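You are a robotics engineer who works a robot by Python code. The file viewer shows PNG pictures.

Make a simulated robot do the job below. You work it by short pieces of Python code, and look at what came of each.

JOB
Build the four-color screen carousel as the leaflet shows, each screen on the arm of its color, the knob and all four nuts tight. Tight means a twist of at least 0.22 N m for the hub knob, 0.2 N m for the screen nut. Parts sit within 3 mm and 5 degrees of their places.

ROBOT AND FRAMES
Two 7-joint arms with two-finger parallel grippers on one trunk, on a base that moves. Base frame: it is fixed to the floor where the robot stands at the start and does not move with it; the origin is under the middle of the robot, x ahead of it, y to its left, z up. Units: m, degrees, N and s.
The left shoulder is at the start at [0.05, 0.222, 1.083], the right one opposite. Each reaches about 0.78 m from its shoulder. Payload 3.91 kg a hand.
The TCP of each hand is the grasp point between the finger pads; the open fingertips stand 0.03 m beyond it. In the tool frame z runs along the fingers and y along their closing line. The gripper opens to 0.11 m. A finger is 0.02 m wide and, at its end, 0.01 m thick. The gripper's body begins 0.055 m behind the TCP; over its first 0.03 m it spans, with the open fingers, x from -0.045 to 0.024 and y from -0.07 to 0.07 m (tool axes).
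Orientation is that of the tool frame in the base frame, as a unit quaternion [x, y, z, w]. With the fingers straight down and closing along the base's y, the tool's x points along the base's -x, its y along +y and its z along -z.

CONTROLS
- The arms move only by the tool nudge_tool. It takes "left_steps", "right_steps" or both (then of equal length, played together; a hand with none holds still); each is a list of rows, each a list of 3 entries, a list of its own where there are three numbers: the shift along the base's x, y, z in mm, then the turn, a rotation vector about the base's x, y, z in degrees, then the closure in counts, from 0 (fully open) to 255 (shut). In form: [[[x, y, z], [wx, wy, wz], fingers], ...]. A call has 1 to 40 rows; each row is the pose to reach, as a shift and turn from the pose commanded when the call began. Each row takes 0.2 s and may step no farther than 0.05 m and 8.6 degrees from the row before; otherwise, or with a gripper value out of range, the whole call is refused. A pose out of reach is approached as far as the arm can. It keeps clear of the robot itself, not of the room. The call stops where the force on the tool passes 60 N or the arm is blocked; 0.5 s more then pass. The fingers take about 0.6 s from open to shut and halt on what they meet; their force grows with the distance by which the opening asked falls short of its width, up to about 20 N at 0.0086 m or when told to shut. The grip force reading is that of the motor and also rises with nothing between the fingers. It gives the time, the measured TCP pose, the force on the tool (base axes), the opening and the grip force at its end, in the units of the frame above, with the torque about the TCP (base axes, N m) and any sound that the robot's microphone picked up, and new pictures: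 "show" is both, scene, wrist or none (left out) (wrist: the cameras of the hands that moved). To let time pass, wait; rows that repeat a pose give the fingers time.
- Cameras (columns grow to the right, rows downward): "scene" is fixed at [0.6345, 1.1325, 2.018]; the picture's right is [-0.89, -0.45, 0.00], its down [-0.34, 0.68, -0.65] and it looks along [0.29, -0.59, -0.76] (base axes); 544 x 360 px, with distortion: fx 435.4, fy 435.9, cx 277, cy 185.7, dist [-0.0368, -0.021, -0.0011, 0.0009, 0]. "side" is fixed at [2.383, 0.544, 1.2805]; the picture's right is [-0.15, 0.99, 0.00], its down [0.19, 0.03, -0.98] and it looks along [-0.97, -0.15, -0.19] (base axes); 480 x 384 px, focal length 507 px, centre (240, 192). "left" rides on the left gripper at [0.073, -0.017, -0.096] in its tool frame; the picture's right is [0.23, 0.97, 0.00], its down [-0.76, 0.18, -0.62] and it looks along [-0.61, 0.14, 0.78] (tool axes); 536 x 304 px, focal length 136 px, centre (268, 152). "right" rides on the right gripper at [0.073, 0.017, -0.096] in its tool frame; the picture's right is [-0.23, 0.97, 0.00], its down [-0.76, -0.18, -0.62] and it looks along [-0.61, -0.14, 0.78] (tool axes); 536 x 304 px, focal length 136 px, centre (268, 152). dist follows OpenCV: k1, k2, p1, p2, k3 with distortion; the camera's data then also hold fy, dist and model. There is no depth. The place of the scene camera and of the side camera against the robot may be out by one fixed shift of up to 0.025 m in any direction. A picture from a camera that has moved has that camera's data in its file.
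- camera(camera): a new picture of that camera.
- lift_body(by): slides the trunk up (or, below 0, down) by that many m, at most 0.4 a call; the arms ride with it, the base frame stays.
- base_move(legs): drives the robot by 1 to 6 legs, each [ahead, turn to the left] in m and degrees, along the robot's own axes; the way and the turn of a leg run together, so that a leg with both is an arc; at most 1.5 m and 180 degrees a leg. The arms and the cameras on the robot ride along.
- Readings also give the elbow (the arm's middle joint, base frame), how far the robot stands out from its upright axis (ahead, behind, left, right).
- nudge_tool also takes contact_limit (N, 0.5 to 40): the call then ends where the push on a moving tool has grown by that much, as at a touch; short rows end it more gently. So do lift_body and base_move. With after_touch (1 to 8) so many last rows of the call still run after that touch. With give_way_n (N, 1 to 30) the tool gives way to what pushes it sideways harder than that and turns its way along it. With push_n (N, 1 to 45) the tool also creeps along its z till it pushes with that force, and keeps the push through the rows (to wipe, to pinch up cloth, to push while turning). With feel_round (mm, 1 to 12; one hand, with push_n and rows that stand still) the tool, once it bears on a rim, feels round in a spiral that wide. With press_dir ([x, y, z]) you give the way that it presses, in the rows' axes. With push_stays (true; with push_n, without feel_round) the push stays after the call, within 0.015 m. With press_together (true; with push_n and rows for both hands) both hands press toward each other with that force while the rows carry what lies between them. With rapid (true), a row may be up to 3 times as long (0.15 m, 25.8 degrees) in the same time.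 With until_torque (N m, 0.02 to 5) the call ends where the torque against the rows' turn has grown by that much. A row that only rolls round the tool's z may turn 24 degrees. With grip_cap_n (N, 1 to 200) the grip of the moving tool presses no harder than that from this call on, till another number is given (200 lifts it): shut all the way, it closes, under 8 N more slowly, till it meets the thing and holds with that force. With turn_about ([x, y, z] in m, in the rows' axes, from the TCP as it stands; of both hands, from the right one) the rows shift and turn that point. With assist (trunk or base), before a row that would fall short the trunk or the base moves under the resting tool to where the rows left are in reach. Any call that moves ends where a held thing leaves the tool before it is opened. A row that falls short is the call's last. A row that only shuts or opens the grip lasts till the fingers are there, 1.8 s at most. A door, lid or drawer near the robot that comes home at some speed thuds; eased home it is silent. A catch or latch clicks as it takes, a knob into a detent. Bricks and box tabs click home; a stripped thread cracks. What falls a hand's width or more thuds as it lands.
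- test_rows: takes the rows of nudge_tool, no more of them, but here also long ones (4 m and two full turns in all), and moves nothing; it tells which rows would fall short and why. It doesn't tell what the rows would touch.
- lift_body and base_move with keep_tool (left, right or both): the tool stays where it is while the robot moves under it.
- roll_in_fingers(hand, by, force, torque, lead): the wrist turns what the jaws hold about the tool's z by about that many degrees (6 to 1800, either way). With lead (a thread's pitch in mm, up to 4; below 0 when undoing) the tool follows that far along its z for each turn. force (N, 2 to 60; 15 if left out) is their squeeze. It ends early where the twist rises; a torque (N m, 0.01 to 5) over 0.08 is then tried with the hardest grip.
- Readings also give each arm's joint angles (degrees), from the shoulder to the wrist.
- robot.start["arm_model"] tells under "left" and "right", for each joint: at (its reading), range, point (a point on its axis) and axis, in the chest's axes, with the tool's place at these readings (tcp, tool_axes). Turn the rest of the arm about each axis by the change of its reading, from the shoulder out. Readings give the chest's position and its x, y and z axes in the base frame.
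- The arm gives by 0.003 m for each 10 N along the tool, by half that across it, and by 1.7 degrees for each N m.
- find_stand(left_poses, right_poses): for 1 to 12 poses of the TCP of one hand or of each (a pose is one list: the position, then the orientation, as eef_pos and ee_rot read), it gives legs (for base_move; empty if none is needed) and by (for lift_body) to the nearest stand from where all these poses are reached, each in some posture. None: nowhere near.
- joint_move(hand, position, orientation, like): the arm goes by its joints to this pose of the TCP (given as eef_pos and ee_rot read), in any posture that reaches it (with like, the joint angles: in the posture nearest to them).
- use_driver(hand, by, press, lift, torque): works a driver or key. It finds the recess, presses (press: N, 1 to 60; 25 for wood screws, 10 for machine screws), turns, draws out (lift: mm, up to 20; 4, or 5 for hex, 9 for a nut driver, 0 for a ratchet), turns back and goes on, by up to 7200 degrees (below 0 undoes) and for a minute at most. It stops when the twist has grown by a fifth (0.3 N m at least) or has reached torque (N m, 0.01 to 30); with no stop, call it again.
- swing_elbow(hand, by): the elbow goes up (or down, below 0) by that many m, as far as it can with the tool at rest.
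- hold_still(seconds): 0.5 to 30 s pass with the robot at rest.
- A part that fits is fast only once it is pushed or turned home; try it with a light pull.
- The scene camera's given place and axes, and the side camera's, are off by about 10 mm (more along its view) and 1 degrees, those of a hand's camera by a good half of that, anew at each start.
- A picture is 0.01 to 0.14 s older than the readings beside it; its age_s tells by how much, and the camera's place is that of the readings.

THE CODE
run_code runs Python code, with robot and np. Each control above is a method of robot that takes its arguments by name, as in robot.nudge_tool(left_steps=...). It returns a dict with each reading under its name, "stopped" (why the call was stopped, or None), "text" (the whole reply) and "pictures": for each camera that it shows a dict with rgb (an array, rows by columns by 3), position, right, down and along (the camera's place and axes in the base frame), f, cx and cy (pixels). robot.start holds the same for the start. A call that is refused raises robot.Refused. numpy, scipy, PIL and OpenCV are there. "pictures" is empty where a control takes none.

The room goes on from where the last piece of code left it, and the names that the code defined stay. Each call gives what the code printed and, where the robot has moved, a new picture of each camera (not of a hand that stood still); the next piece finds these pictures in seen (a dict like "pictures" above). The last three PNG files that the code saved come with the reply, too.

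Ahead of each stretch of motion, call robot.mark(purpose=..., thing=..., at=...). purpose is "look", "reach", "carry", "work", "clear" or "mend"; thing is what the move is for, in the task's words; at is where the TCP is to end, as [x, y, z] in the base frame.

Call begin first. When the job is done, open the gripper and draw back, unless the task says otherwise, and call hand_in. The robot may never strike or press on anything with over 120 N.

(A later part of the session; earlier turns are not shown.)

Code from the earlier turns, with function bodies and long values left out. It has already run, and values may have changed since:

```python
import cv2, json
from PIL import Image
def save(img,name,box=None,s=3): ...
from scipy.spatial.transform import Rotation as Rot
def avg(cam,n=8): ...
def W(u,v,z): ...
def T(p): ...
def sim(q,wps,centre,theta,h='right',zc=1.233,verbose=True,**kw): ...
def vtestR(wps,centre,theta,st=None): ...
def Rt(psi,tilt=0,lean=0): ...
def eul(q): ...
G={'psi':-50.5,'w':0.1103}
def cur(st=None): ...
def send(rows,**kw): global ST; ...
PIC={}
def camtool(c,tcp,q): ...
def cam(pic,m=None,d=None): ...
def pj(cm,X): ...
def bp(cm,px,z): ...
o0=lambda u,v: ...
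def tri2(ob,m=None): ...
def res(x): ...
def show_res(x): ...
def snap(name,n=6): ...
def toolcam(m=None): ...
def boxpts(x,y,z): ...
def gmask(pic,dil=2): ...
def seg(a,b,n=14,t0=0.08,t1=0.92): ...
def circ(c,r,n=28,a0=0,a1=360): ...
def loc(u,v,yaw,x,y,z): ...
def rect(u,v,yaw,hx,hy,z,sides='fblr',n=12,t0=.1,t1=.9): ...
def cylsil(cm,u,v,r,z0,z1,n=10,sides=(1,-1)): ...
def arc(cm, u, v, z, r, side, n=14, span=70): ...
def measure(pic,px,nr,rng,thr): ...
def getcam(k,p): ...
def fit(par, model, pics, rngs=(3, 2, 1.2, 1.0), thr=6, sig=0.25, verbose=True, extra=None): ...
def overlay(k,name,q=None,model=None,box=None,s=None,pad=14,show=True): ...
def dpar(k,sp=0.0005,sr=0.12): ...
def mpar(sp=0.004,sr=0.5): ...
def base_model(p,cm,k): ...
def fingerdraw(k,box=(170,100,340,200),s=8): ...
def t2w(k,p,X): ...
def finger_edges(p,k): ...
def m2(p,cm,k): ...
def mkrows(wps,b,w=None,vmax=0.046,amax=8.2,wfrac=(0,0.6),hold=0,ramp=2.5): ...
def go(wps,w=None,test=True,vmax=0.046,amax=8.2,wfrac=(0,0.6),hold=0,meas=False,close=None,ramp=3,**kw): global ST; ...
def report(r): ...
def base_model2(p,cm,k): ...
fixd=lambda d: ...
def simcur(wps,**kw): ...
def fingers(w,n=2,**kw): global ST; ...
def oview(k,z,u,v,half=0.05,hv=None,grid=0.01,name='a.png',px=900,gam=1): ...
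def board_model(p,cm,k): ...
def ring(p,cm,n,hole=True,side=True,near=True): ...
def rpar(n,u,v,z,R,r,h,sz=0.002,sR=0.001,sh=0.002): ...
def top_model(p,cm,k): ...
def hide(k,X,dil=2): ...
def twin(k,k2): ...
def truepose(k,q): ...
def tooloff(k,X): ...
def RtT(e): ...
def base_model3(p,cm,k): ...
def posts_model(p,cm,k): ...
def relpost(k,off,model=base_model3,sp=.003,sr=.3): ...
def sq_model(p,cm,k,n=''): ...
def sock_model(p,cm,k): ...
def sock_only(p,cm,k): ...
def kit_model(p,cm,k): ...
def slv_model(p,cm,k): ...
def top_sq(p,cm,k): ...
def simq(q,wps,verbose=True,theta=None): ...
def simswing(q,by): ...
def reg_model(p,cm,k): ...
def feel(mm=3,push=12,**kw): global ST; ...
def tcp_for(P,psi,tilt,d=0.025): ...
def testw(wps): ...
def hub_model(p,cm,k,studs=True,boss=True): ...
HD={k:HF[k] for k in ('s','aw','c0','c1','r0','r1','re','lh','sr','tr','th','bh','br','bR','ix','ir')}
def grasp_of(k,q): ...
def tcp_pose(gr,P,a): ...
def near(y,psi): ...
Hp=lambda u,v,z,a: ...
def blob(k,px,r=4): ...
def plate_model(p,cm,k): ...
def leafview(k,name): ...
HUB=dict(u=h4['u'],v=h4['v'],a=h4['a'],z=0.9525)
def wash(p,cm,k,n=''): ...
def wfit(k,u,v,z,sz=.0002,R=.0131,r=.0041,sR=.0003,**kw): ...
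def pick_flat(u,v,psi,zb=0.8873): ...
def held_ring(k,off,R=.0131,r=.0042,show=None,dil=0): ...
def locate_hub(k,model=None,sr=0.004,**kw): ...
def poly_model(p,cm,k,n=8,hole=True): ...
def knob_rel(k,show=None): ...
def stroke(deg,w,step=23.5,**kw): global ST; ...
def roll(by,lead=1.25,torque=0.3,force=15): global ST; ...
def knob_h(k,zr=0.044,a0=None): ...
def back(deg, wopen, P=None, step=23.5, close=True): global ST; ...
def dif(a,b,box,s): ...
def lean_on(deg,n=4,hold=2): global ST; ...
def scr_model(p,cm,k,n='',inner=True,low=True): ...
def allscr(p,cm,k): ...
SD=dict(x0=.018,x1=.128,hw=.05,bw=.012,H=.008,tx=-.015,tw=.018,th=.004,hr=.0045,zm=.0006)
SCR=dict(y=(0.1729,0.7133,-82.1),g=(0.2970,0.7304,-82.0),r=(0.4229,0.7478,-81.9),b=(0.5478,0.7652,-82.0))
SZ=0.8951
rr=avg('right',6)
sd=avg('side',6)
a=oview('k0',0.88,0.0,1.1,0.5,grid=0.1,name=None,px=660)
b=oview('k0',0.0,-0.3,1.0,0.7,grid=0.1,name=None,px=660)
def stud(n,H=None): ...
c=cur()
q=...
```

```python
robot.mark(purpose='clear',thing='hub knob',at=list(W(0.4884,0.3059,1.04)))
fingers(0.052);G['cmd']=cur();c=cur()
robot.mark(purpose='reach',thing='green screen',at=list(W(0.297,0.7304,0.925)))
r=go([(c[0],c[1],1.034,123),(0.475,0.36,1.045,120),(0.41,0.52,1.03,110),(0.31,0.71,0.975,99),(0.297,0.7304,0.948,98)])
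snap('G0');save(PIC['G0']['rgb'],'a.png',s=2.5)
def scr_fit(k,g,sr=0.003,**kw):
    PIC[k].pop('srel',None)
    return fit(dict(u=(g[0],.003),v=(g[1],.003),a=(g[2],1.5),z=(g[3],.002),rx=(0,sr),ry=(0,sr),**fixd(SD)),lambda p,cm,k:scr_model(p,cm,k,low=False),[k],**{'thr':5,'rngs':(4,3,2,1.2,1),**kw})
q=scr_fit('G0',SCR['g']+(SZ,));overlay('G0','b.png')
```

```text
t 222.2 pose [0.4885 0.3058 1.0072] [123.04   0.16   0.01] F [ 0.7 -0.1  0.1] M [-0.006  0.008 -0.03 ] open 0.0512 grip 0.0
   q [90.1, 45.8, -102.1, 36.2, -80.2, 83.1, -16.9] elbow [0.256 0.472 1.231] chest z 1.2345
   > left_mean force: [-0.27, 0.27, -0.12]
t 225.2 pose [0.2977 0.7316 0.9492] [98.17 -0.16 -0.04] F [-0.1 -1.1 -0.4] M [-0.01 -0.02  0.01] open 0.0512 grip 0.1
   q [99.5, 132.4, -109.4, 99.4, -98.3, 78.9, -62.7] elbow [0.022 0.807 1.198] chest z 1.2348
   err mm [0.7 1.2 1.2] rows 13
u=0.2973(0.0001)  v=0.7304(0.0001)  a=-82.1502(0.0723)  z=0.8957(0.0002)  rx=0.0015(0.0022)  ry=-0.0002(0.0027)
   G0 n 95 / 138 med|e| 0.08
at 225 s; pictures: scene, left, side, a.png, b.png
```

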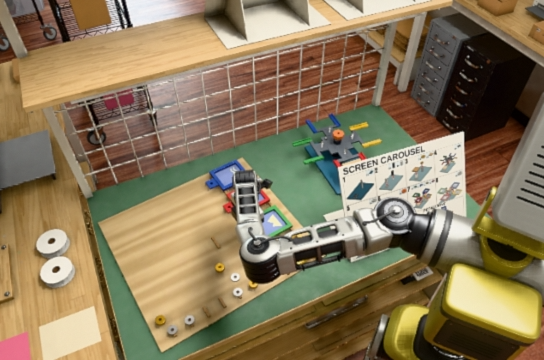

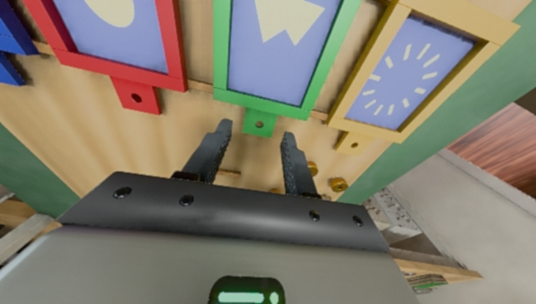

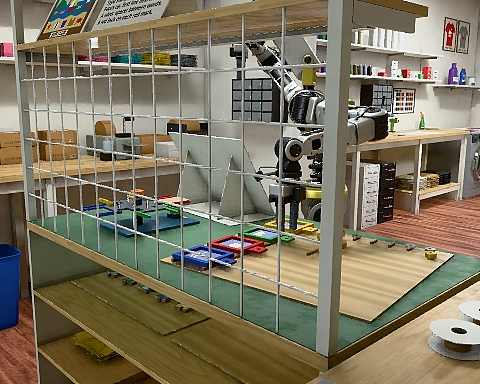

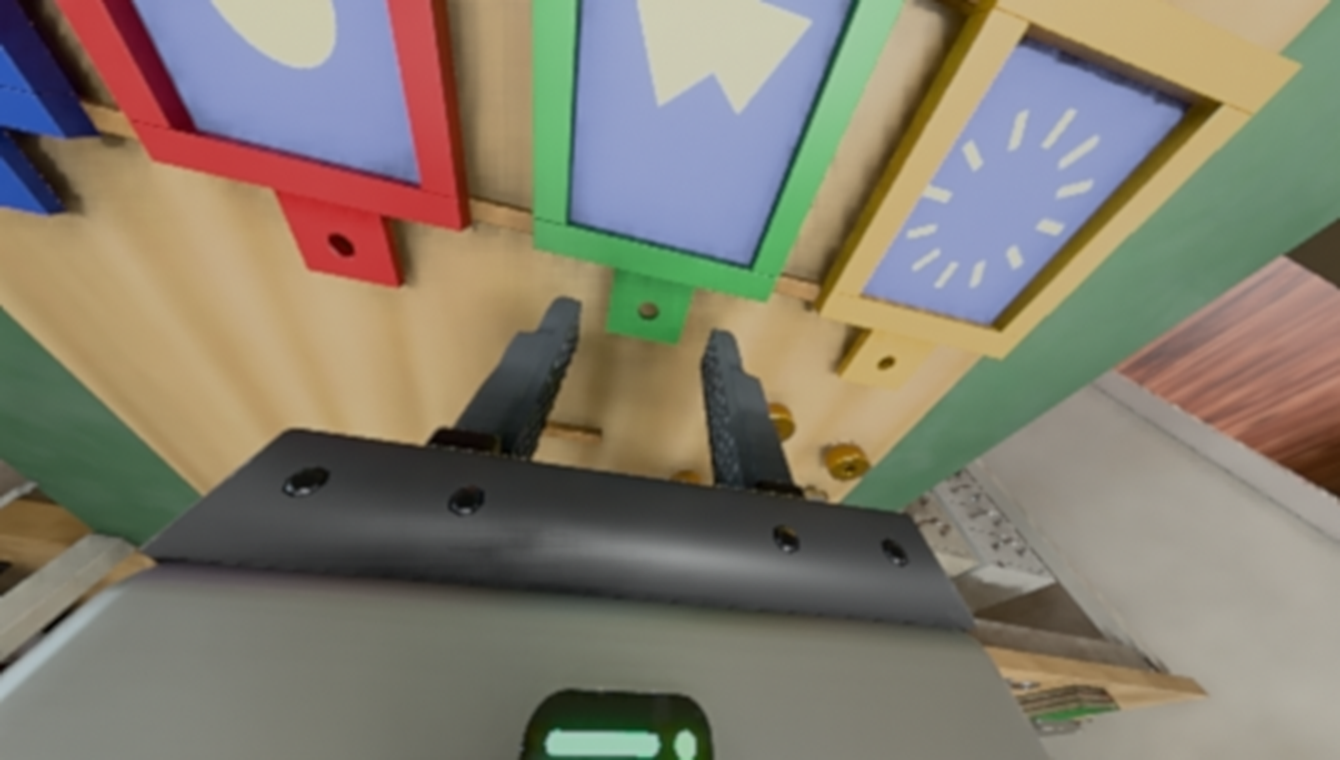

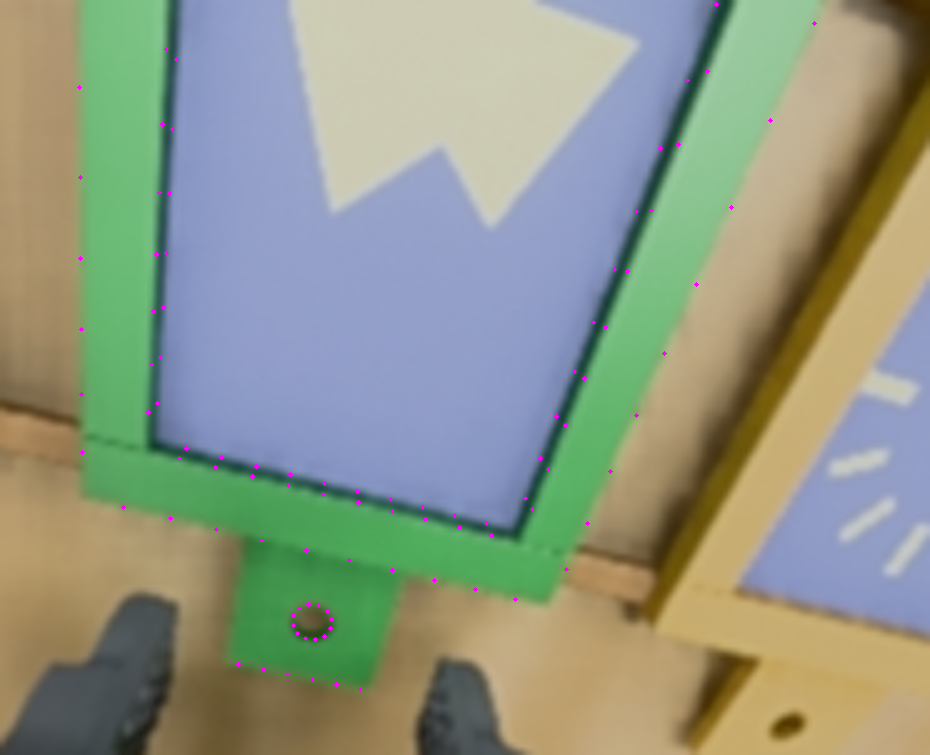

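```python
r=go([(q['u'],q['v'],0.937,q['a']+180),(q['u'],q['v'],q['z']+0.0295,q['a']+180)],meas=True,vmax=0.012,ramp=2,w=0.046,close=0.0);G['cmd']=cur()
snap('G1');twin('G1','G1h');PIC['G1h']['mask']=gmask(PIC['G1'],0)
q1=scr_fit('G1h',(q['u'],q['v'],q['a'],q['z']));gr=grasp_of('G1h',q1);print(gr[0],gr[1].as_euler('ZYX',degrees=True));overlay('G1h','a.png')
```

```text
t 226.9 pose [0.2982 0.7289 0.9264] [97.66 -0.16 -0.04] F [ 0.6 -0.1 -0.6] M [-0.018  0.024  0.01 ] open 0.0359 grip 20.5
   q [100.3, 131.1, -114.1, 97.8, -99.1, 75.0, -62.7] elbow [0.031 0.805 1.193] chest z 1.2348
   > left_mean force: [0.15, 0.11, -0.02]
   err mm [ 0.8 -1.5  1.2] rows 6
u=0.2983(0.0001)  v=0.7291(0.0001)  a=-82.5397(0.0660)  z=0.8964(0.0001)  rx=-0.0014(0.0020)  ry=-0.0019(0.0025)
   G1h n 94 / 138 med|e| 0.12 
[-0.0002 -0.0001  0.03  ] [   0.1979   -0.0605 -179.945 ]
at 227 s; pictures: scene, left, side, a.png
```

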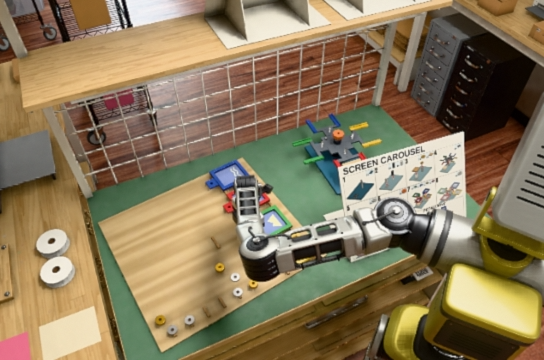

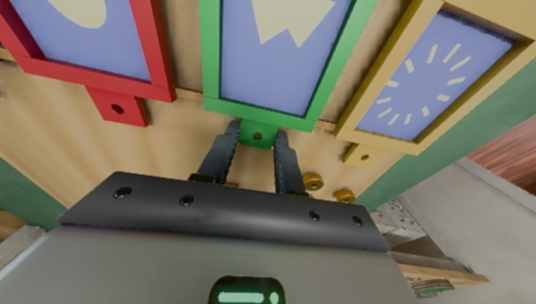

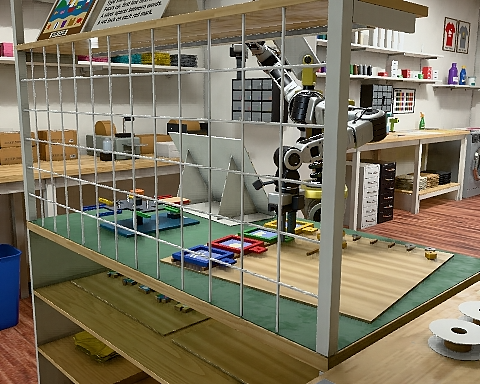

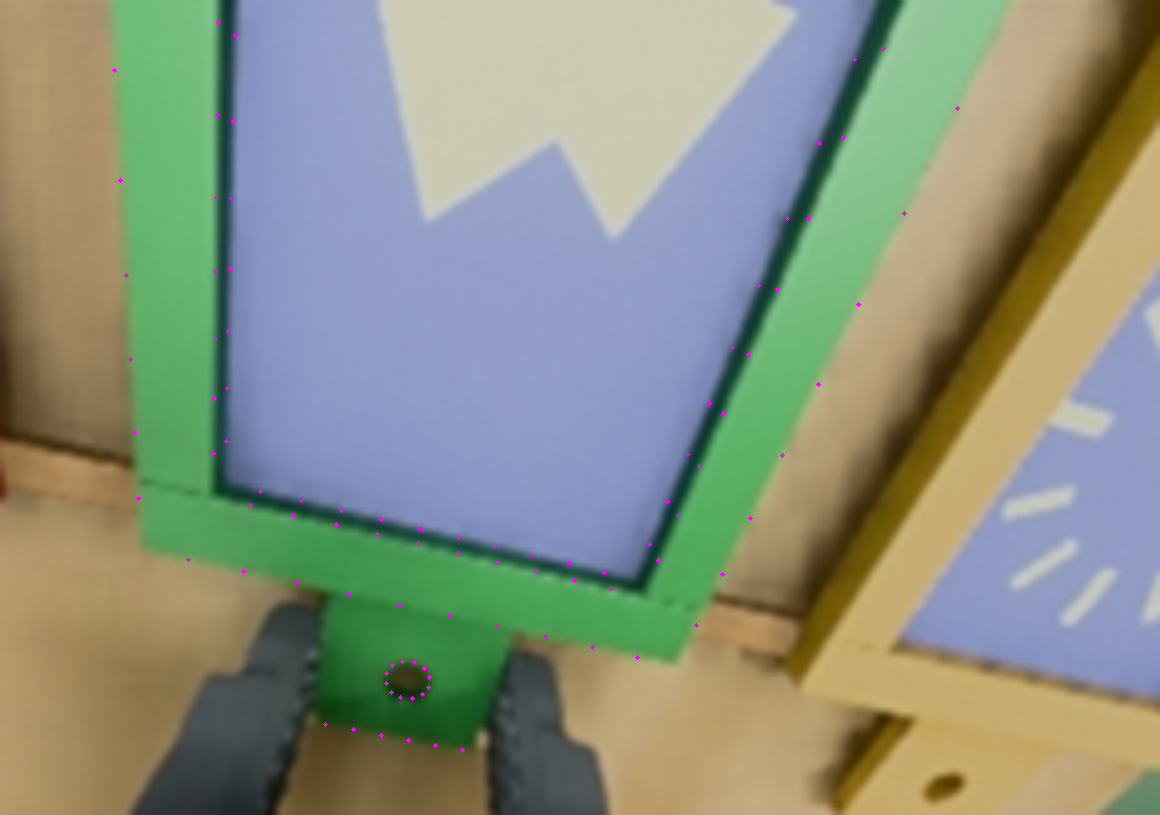

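```python
P,A=stud('g')
robot.mark(purpose='carry',thing='green screen',at=list(W(P[0],P[1],0.982)))
c=cur()
r=go([(c[0],c[1],0.968,c[3])],meas=True,vmax=0.025,ramp=2)
def held_scr(k,show=None):
    twin(k,k+'h');PIC[k+'h']['mask']=gmask(PIC[k],0);t=T(PIC[k]['tcp']);e=eul(PIC[k]['q'])
    qq=scr_fit(k+'h',(t[0],t[1],e[0]-180,t[2]-.03),sr=0.02);g=grasp_of(k+'h',qq);print('   held',g[0],g[1].as_euler('ZYX',degrees=True))
    if show: overlay(k+'h',show)
    return qq,g
snap('G2');qq,gr=held_scr('G2','a.png')
```

```text
t 227.9 pose [0.2956 0.7306 0.9661] [97.76 -0.    0.  ] F [ 0.1 -0.  -1.1] M [0.068 0.027 0.   ] open 0.036 grip 19.7
   q [98.5, 132.8, -105.9, 100.8, -97.6, 81.8, -62.6] elbow [0.022 0.807 1.2  ] chest z 1.2347
   err mm [-2.6  1.7 -1.9] rows 3
u=0.2956(0.0001)  v=0.7308(0.0001)  a=-82.3759(0.0747)  z=0.9361(0.0002)  rx=-0.0021(0.0025)  ry=-0.0005(0.0042)
   G2h n 93 / 138 med|e| 0.10 
   held [-0.0002 -0.      0.03  ] [   0.1332    0.1228 -179.9884]
at 228 s; pictures: scene, left, side, a.png
```

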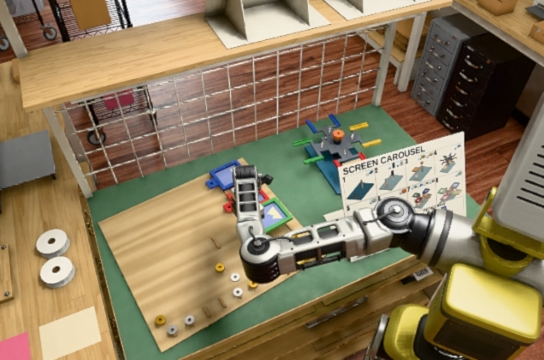

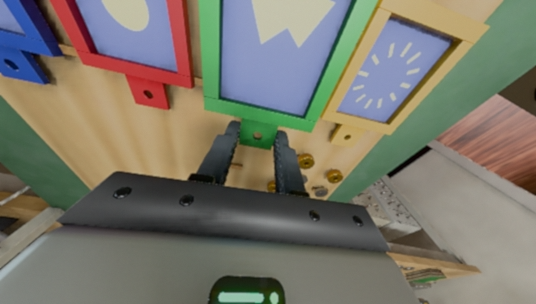

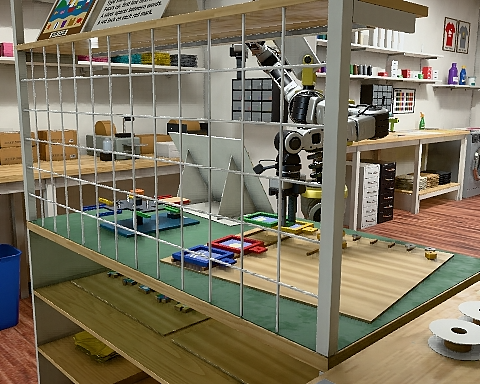

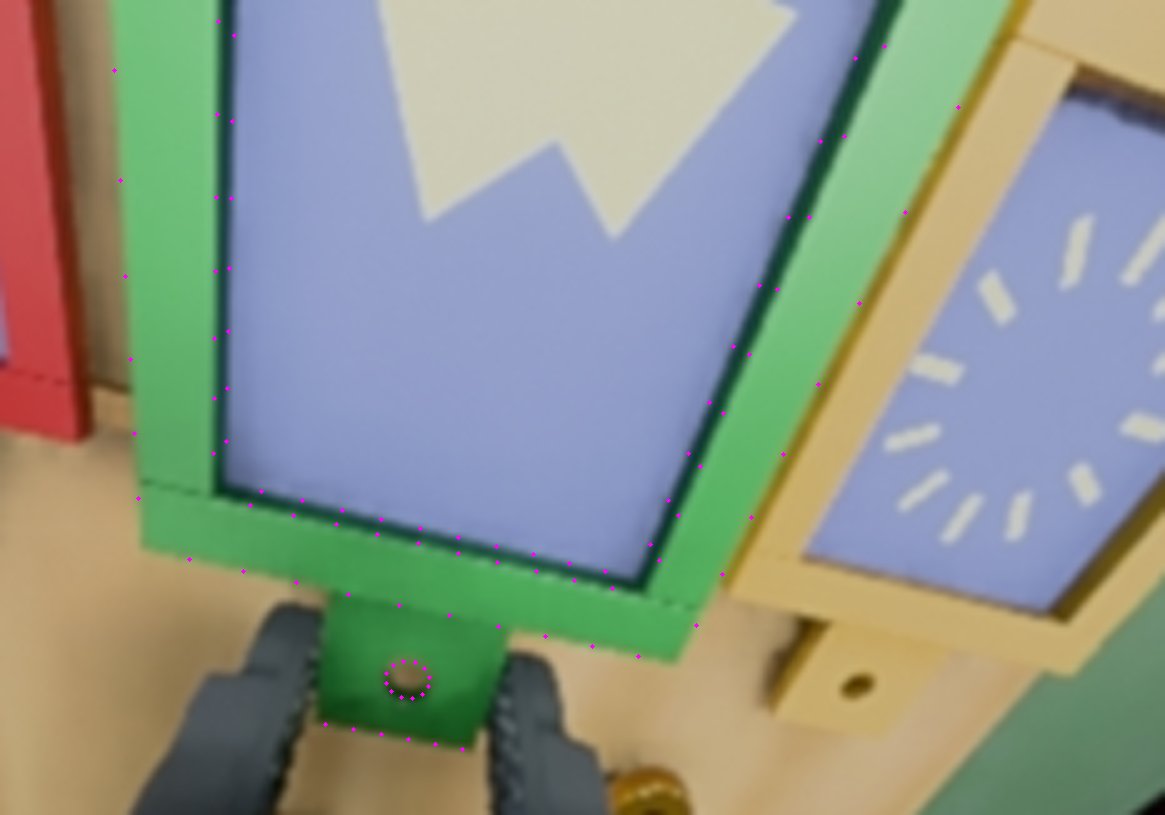

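```python
r=go([(0.325,0.69,1.0,120),(0.40,0.585,1.025,185),(0.478,0.42,1.03,252),(P[0],P[1],1.016,A+180)])
snap('G3');save(PIC['G3']['rgb'],'a.png',s=2.5)
qq,gr=held_scr('G3')
def hide_scr(k,u,v,a,z,dil=1):
    for (xa,xb,hw_,H_) in((.018,.128,.05,.008),(-.015,.018,.018,.004)):
        X=np.array([loc(u,v,a,x,y,z+dz) for x in np.linspace(xa,xb,4) for y in(-hw_,hw_) for dz in(0,H_)]);cm=cam(PIC[k]);X=X[((X-cm[0])@cm[1])[:,2]>0.02];hide(k,X,dil)
def hide_knob(k):
    hide(k,np.array([[HUB['u']+r_*np.cos(a),HUB['v']+r_*np.sin(a),HUB['z']+z] for a in np.linspace(0,6.28,16) for z,r_ in((0.0,.014),(.028,.021),(.043,.021))]),1)
hide_scr('G3',qq['u'],qq['v'],qq['a'],qq['z']);hide_knob('G3')
HM=lambda p,cm,k:hub_model(p,cm,k,boss=False)
qh,HP=locate_hub('G3',model=HM);overlay('G3','b.png')
```

```text
t 233.0 pose [0.4918 0.3685 1.0147] [266.02   0.14   0.31] F [-0.8 -0.3 -1.3] M [-0.05  -0.001  0.01 ] open 0.036 grip 20.1
   q [93.3, 58.0, -104.4, 48.8, -81.0, 82.1, 126.3] elbow [0.259 0.536 1.241] chest z 1.235
   err mm [-1.1  2.8 -1.3] rows 23
u=0.4918(0.0001)  v=0.3682(0.0001)  a=-274.2317(0.0855)  z=0.9852(0.0002)  rx=-0.0109(0.0028)  ry=-0.0028(0.0049)
   G3h n 92 / 138 med|e| 0.13 
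   held [-0.0003 -0.0001  0.0295] [   0.248    -0.4696 -179.8922]
u=0.4890(0.0002)  v=0.3073(0.0002)  a=-3.9284(0.0873)  z=0.9524(0.0001)  rx=0.0041(0.0026)  ry=0.0036(0.0019)
   G3 n 41 / 274 med|e| 0.19
at 233 s; pictures: scene, left, side, a.png, b.png
```

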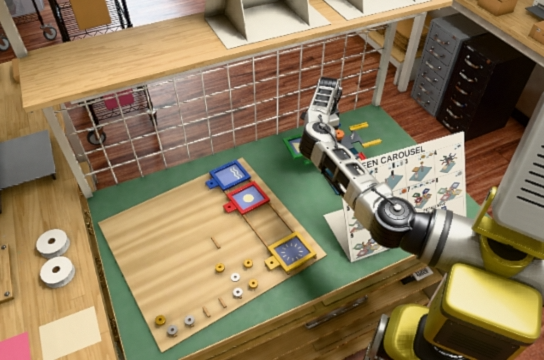

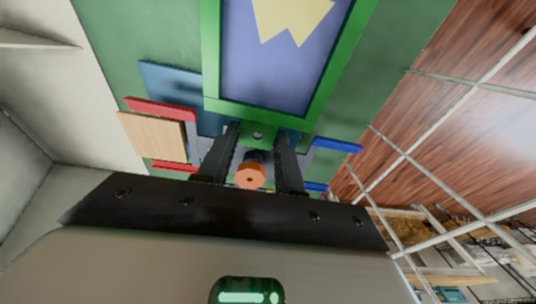

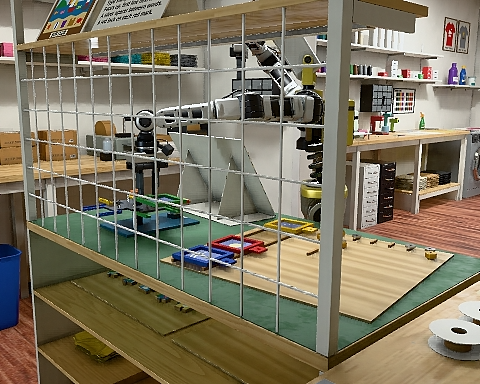

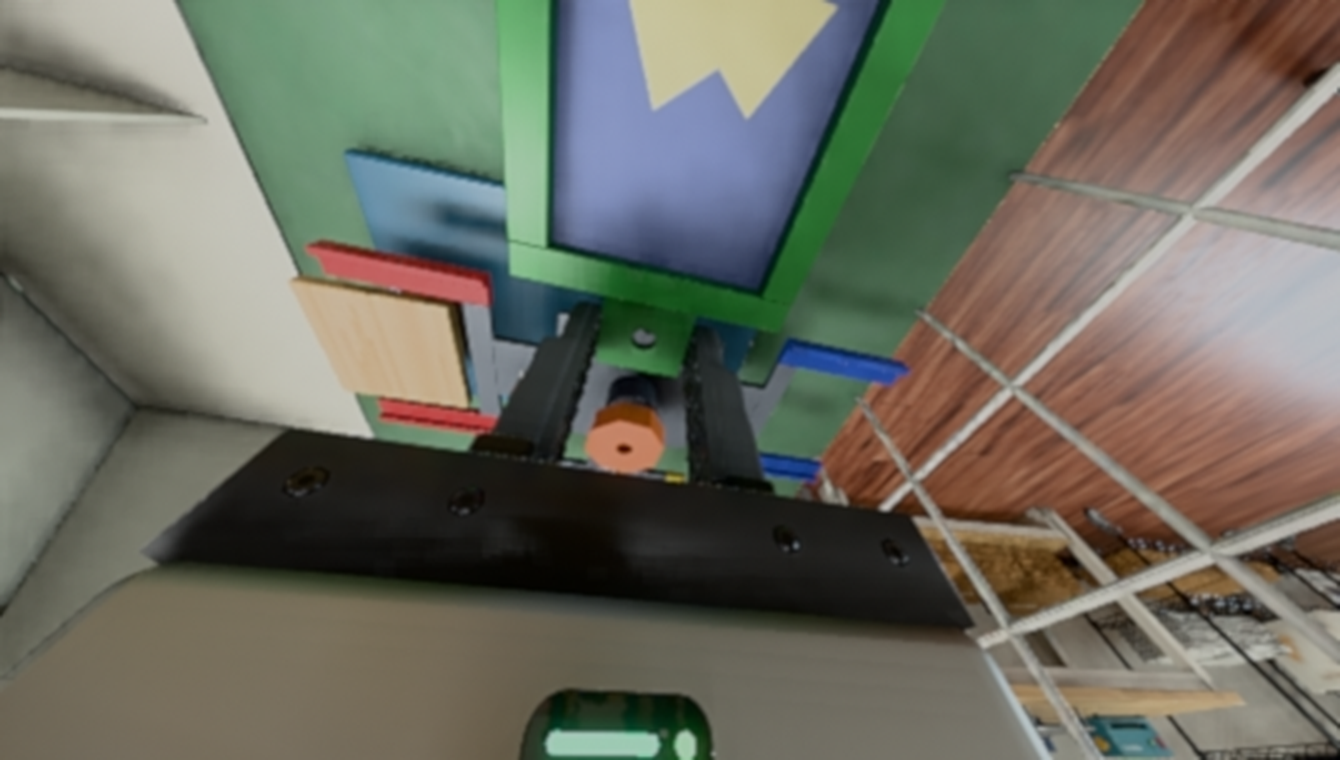

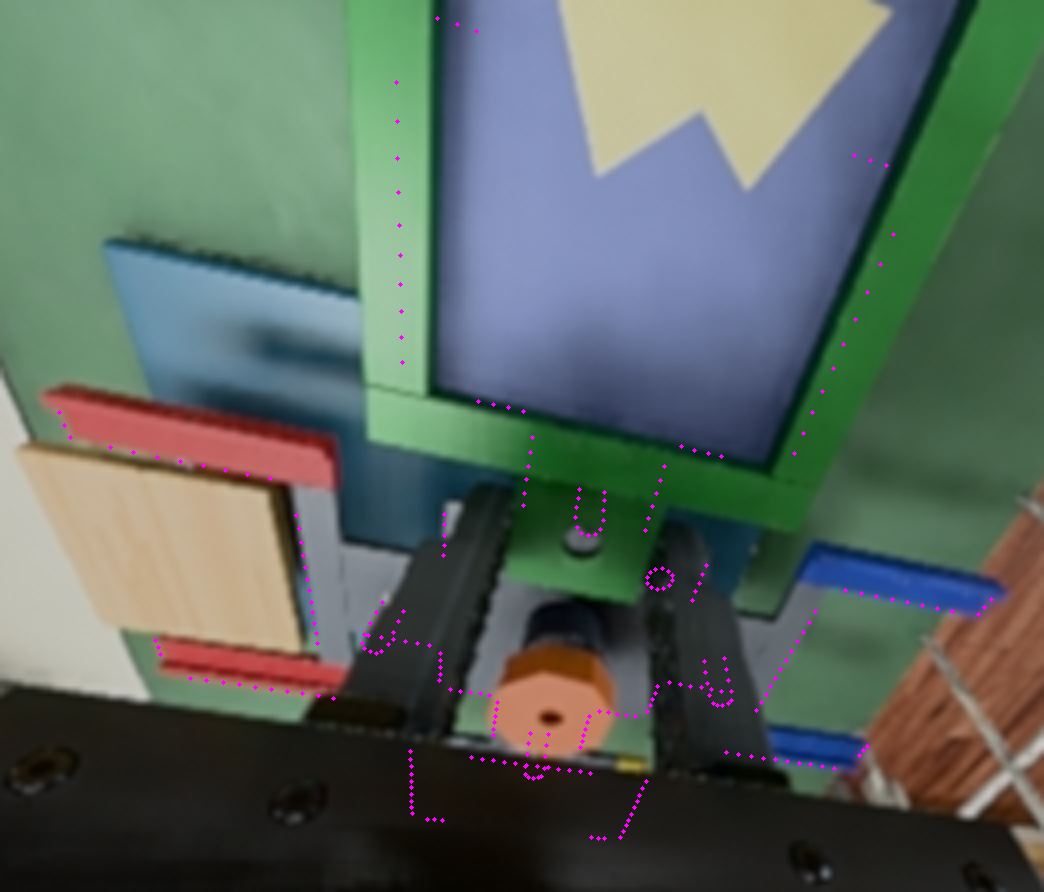

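```python
KA=33.7
def knob_edges(p,cm,k):
    Rh=Rot.from_rotvec([p['rx'],p['ry'],0]);c=np.array([p['u'],p['v'],p['z']])+Rh.apply([0,0,.0424])
    return poly_model(dict(u=c[0],v=c[1],z=c[2],a=p['ka'],ap=.0185,h=.0137,r=.004),cm,k)
def locate2(k,extra=None,sa=.4,sr=.003,**kw):
    twin(k,k+'k');PIC[k+'k'].pop('vis8',None)
    m=lambda p,cm,kk:(knob_edges(p,cm,kk) if kk==k+'k' else hub_model(p,cm,kk,boss=False)+(extra(p,cm,kk) if extra else []))
    q=fit(dict(u=(HUB['u'],.003),v=(HUB['v'],.003),a=(HUB['a'],sa),z=(HUB['z'],.002),rx=(0,sr),ry=(0,sr),ka=(KA,1),**fixd(HD)),m,[k,k+'k'],thr=5,**kw)
    Rh=Rot.from_rotvec([q['rx'],q['ry'],0])*Rot.from_euler('z',q['a'],degrees=True)
    return q,lambda x,y,z:np.array([q['u'],q['v'],q['z']])+Rh.apply([x,y,z])
qh,HP=locate2('G3')
S=HP(0,.06,.024);print(S,tooloff('G3',S))
tg=near(tcp_pose(gr,HP(0,.06,0),qh['a']+90),266);print(tg)
overlay('G3k','a.png',pad=30)
```

```text
u=0.4892(0.0001)  v=0.3070(0.0002)  a=-3.6714(0.0750)  z=0.9529(0.0001)  rx=0.0010(0.0024)  ry=0.0039(0.0011)  ka=33.2258(0.8286)
   G3 n 42 / 274 med|e| 0.21 
   G3k n 53 / 60 med|e| 0.30 
[0.4931 0.3669 0.9769] [-0.0015  0.0012  0.0378]
[  0.4931   0.3669   0.9824 266.5775  -0.4692   0.1098]
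at 233 s; pictures: a.png
```

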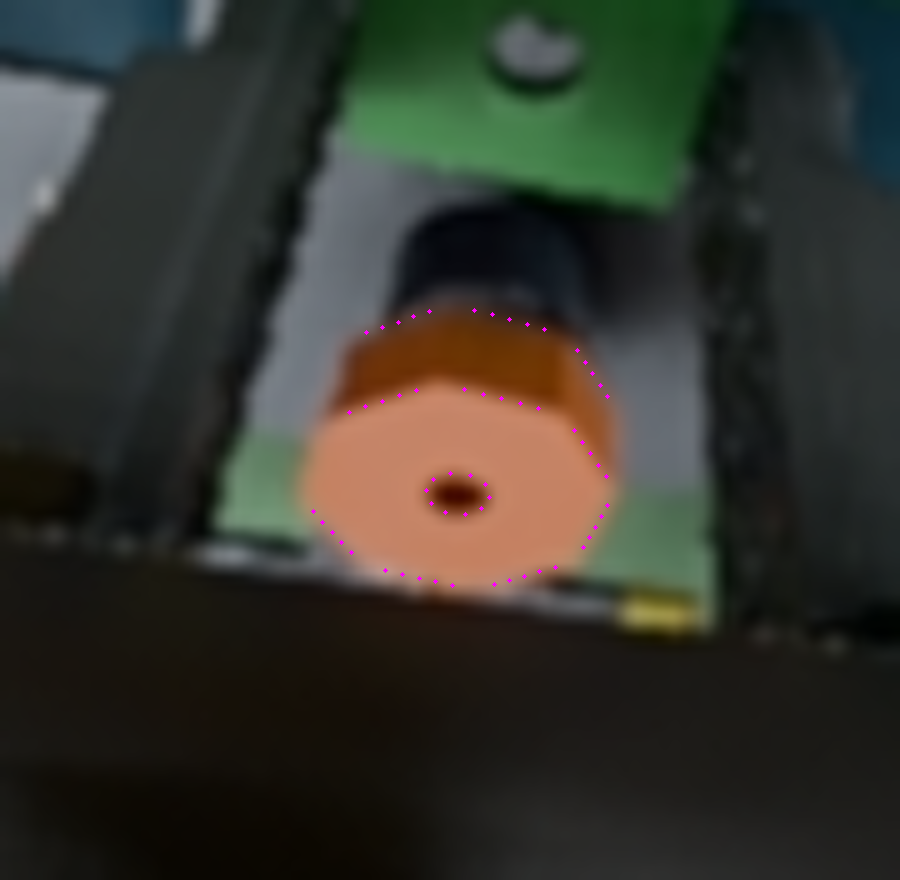

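```python
ps=266.35
r=go([(0.4931,0.3670,1.011,ps,-.2,0),(0.4931,0.3670,1.006,ps,-.2,0),(0.4931,0.3670,0.981,ps,-.2,0)],meas=True,vmax=0.0045,ramp=1.5,contact_limit=6)
snap('G4');save(PIC['G4']['rgb'],'a.png',box=(130,0,400,200),s=4.5)
qq,gr2=held_scr('G4');hide_scr('G4',qq['u'],qq['v'],qq['a'],qq['z']);hide_knob('G4');qh,HP=locate2('G4')
print('hole-stud mm',((np.array([qq['u'],qq['v'],qq['z']])-HP(0,.06,0))*1000).round(1),'yaw',round((qq['a']-qh['a']-90+180)%360-180,2))
```

```text
t 235.4 pose [0.4924 0.3651 0.9877] [266.43  -0.09  -0.21] F [-0.6  0.8 -0.6] M [-0.04  0.02 -0.01] open 0.036 grip 19.6
   q [89.2, 56.1, -104.1, 45.7, -79.9, 79.4, 125.4] elbow [0.262 0.529 1.226] chest z 1.2349
   > stopped in row 9 (left hand): the force on the tool changed by as much as was asked; the commanded pose now lies on the row's line, as far along as the tool got
   err mm [-0.7 -1.9  6.7] rows 9
u=0.4923(0.0001)  v=0.3649(0.0001)  a=-273.6203(0.0848)  z=0.9576(0.0002)  rx=0.0144(0.0029)  ry=0.0203(0.0046)
   G4h n 90 / 138 med|e| 0.14 
   held [-0.0003  0.      0.0301] [   0.0516    0.6564 -178.9929]
u=0.4885(0.0001)  v=0.3056(0.0001)  a=-3.8012(0.0564)  z=0.9535(0.0001)  rx=-0.0010(0.0027)  ry=0.0001(0.0010)  ka=33.3335(0.9602)
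   G4 n 37 / 274 med|e| 0.20 
   G4k n 17 / 60 med|e| 0.48 
hole-stud mm [-0.2 -0.6  4.2] yaw 0.18
at 235 s; pictures: scene, left, side, a.png
```

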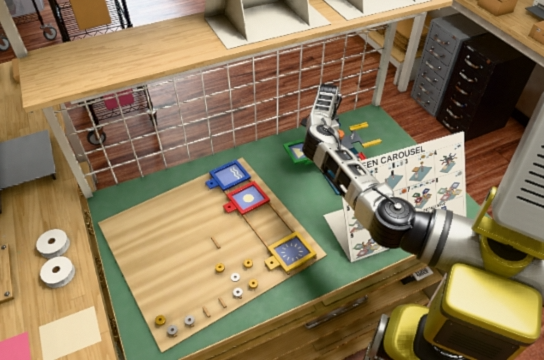

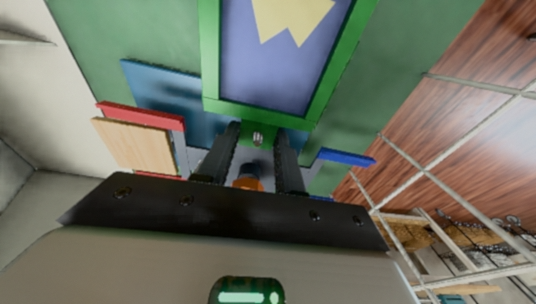

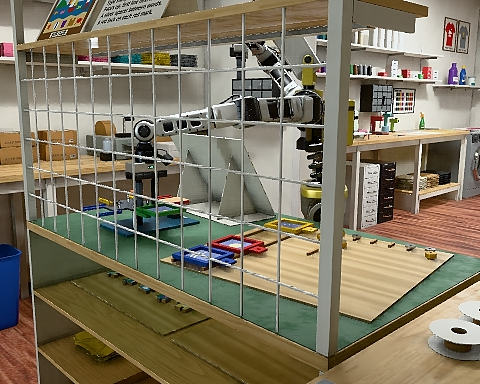

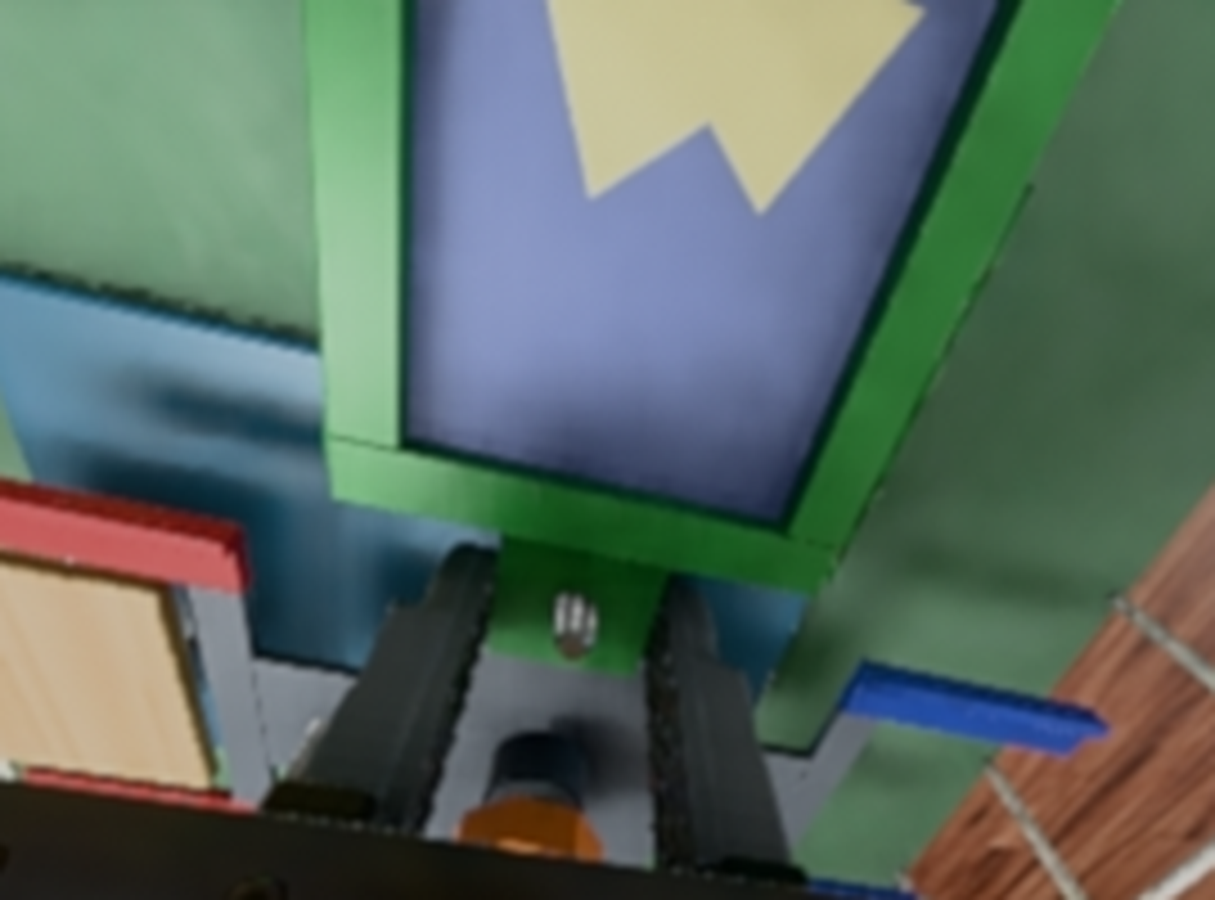

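```python
def draw(k,segs,box,s,name=None,gam=1):
    x0,y0,x1,y1=box;im=cv2.resize(np.clip(255*(PIC[k]['rgbf'][y0:y1,x0:x1]/255)**gam,0,255).astype(np.uint8),None,fx=s,fy=s,interpolation=cv2.INTER_CUBIC);cm=cam(PIC[k])
    for X,col in segs:
        for x,y in pj(cm,X): cv2.circle(im,(int((x-x0+.5)*s),int((y-y0+.5)*s)),2,col,-1)
    if name: Image.fromarray(im).save(name)
    return im
def lips(HP,j):
    R_=Rot.from_euler('z',90*j,degrees=True);return [(np.array([HP(*R_.apply([x,s*y,.004])) for x in np.linspace(.078,.15,8)]),col) for s in(1,-1) for y,col in((.055,(255,0,255)),(.051,(255,255,0)))]
sg=lips(HP,1)
a=draw('G4',sg,(185,0,245,125),7,gam=.8);b=draw('G4',sg,(295,0,395,125),7,gam=.6)
Image.fromarray(np.hstack([a,b])).save('a.png')
sd=avg('side',10);sc_=avg('scene',10);save(sd['rgb'],'b.png',box=(120,180,200,225),s=14);save(sc_['rgb'],'c.png',box=(270,115,340,175),s=14)
```

```text
at 235 s; pictures: a.png, b.png, c.png
```

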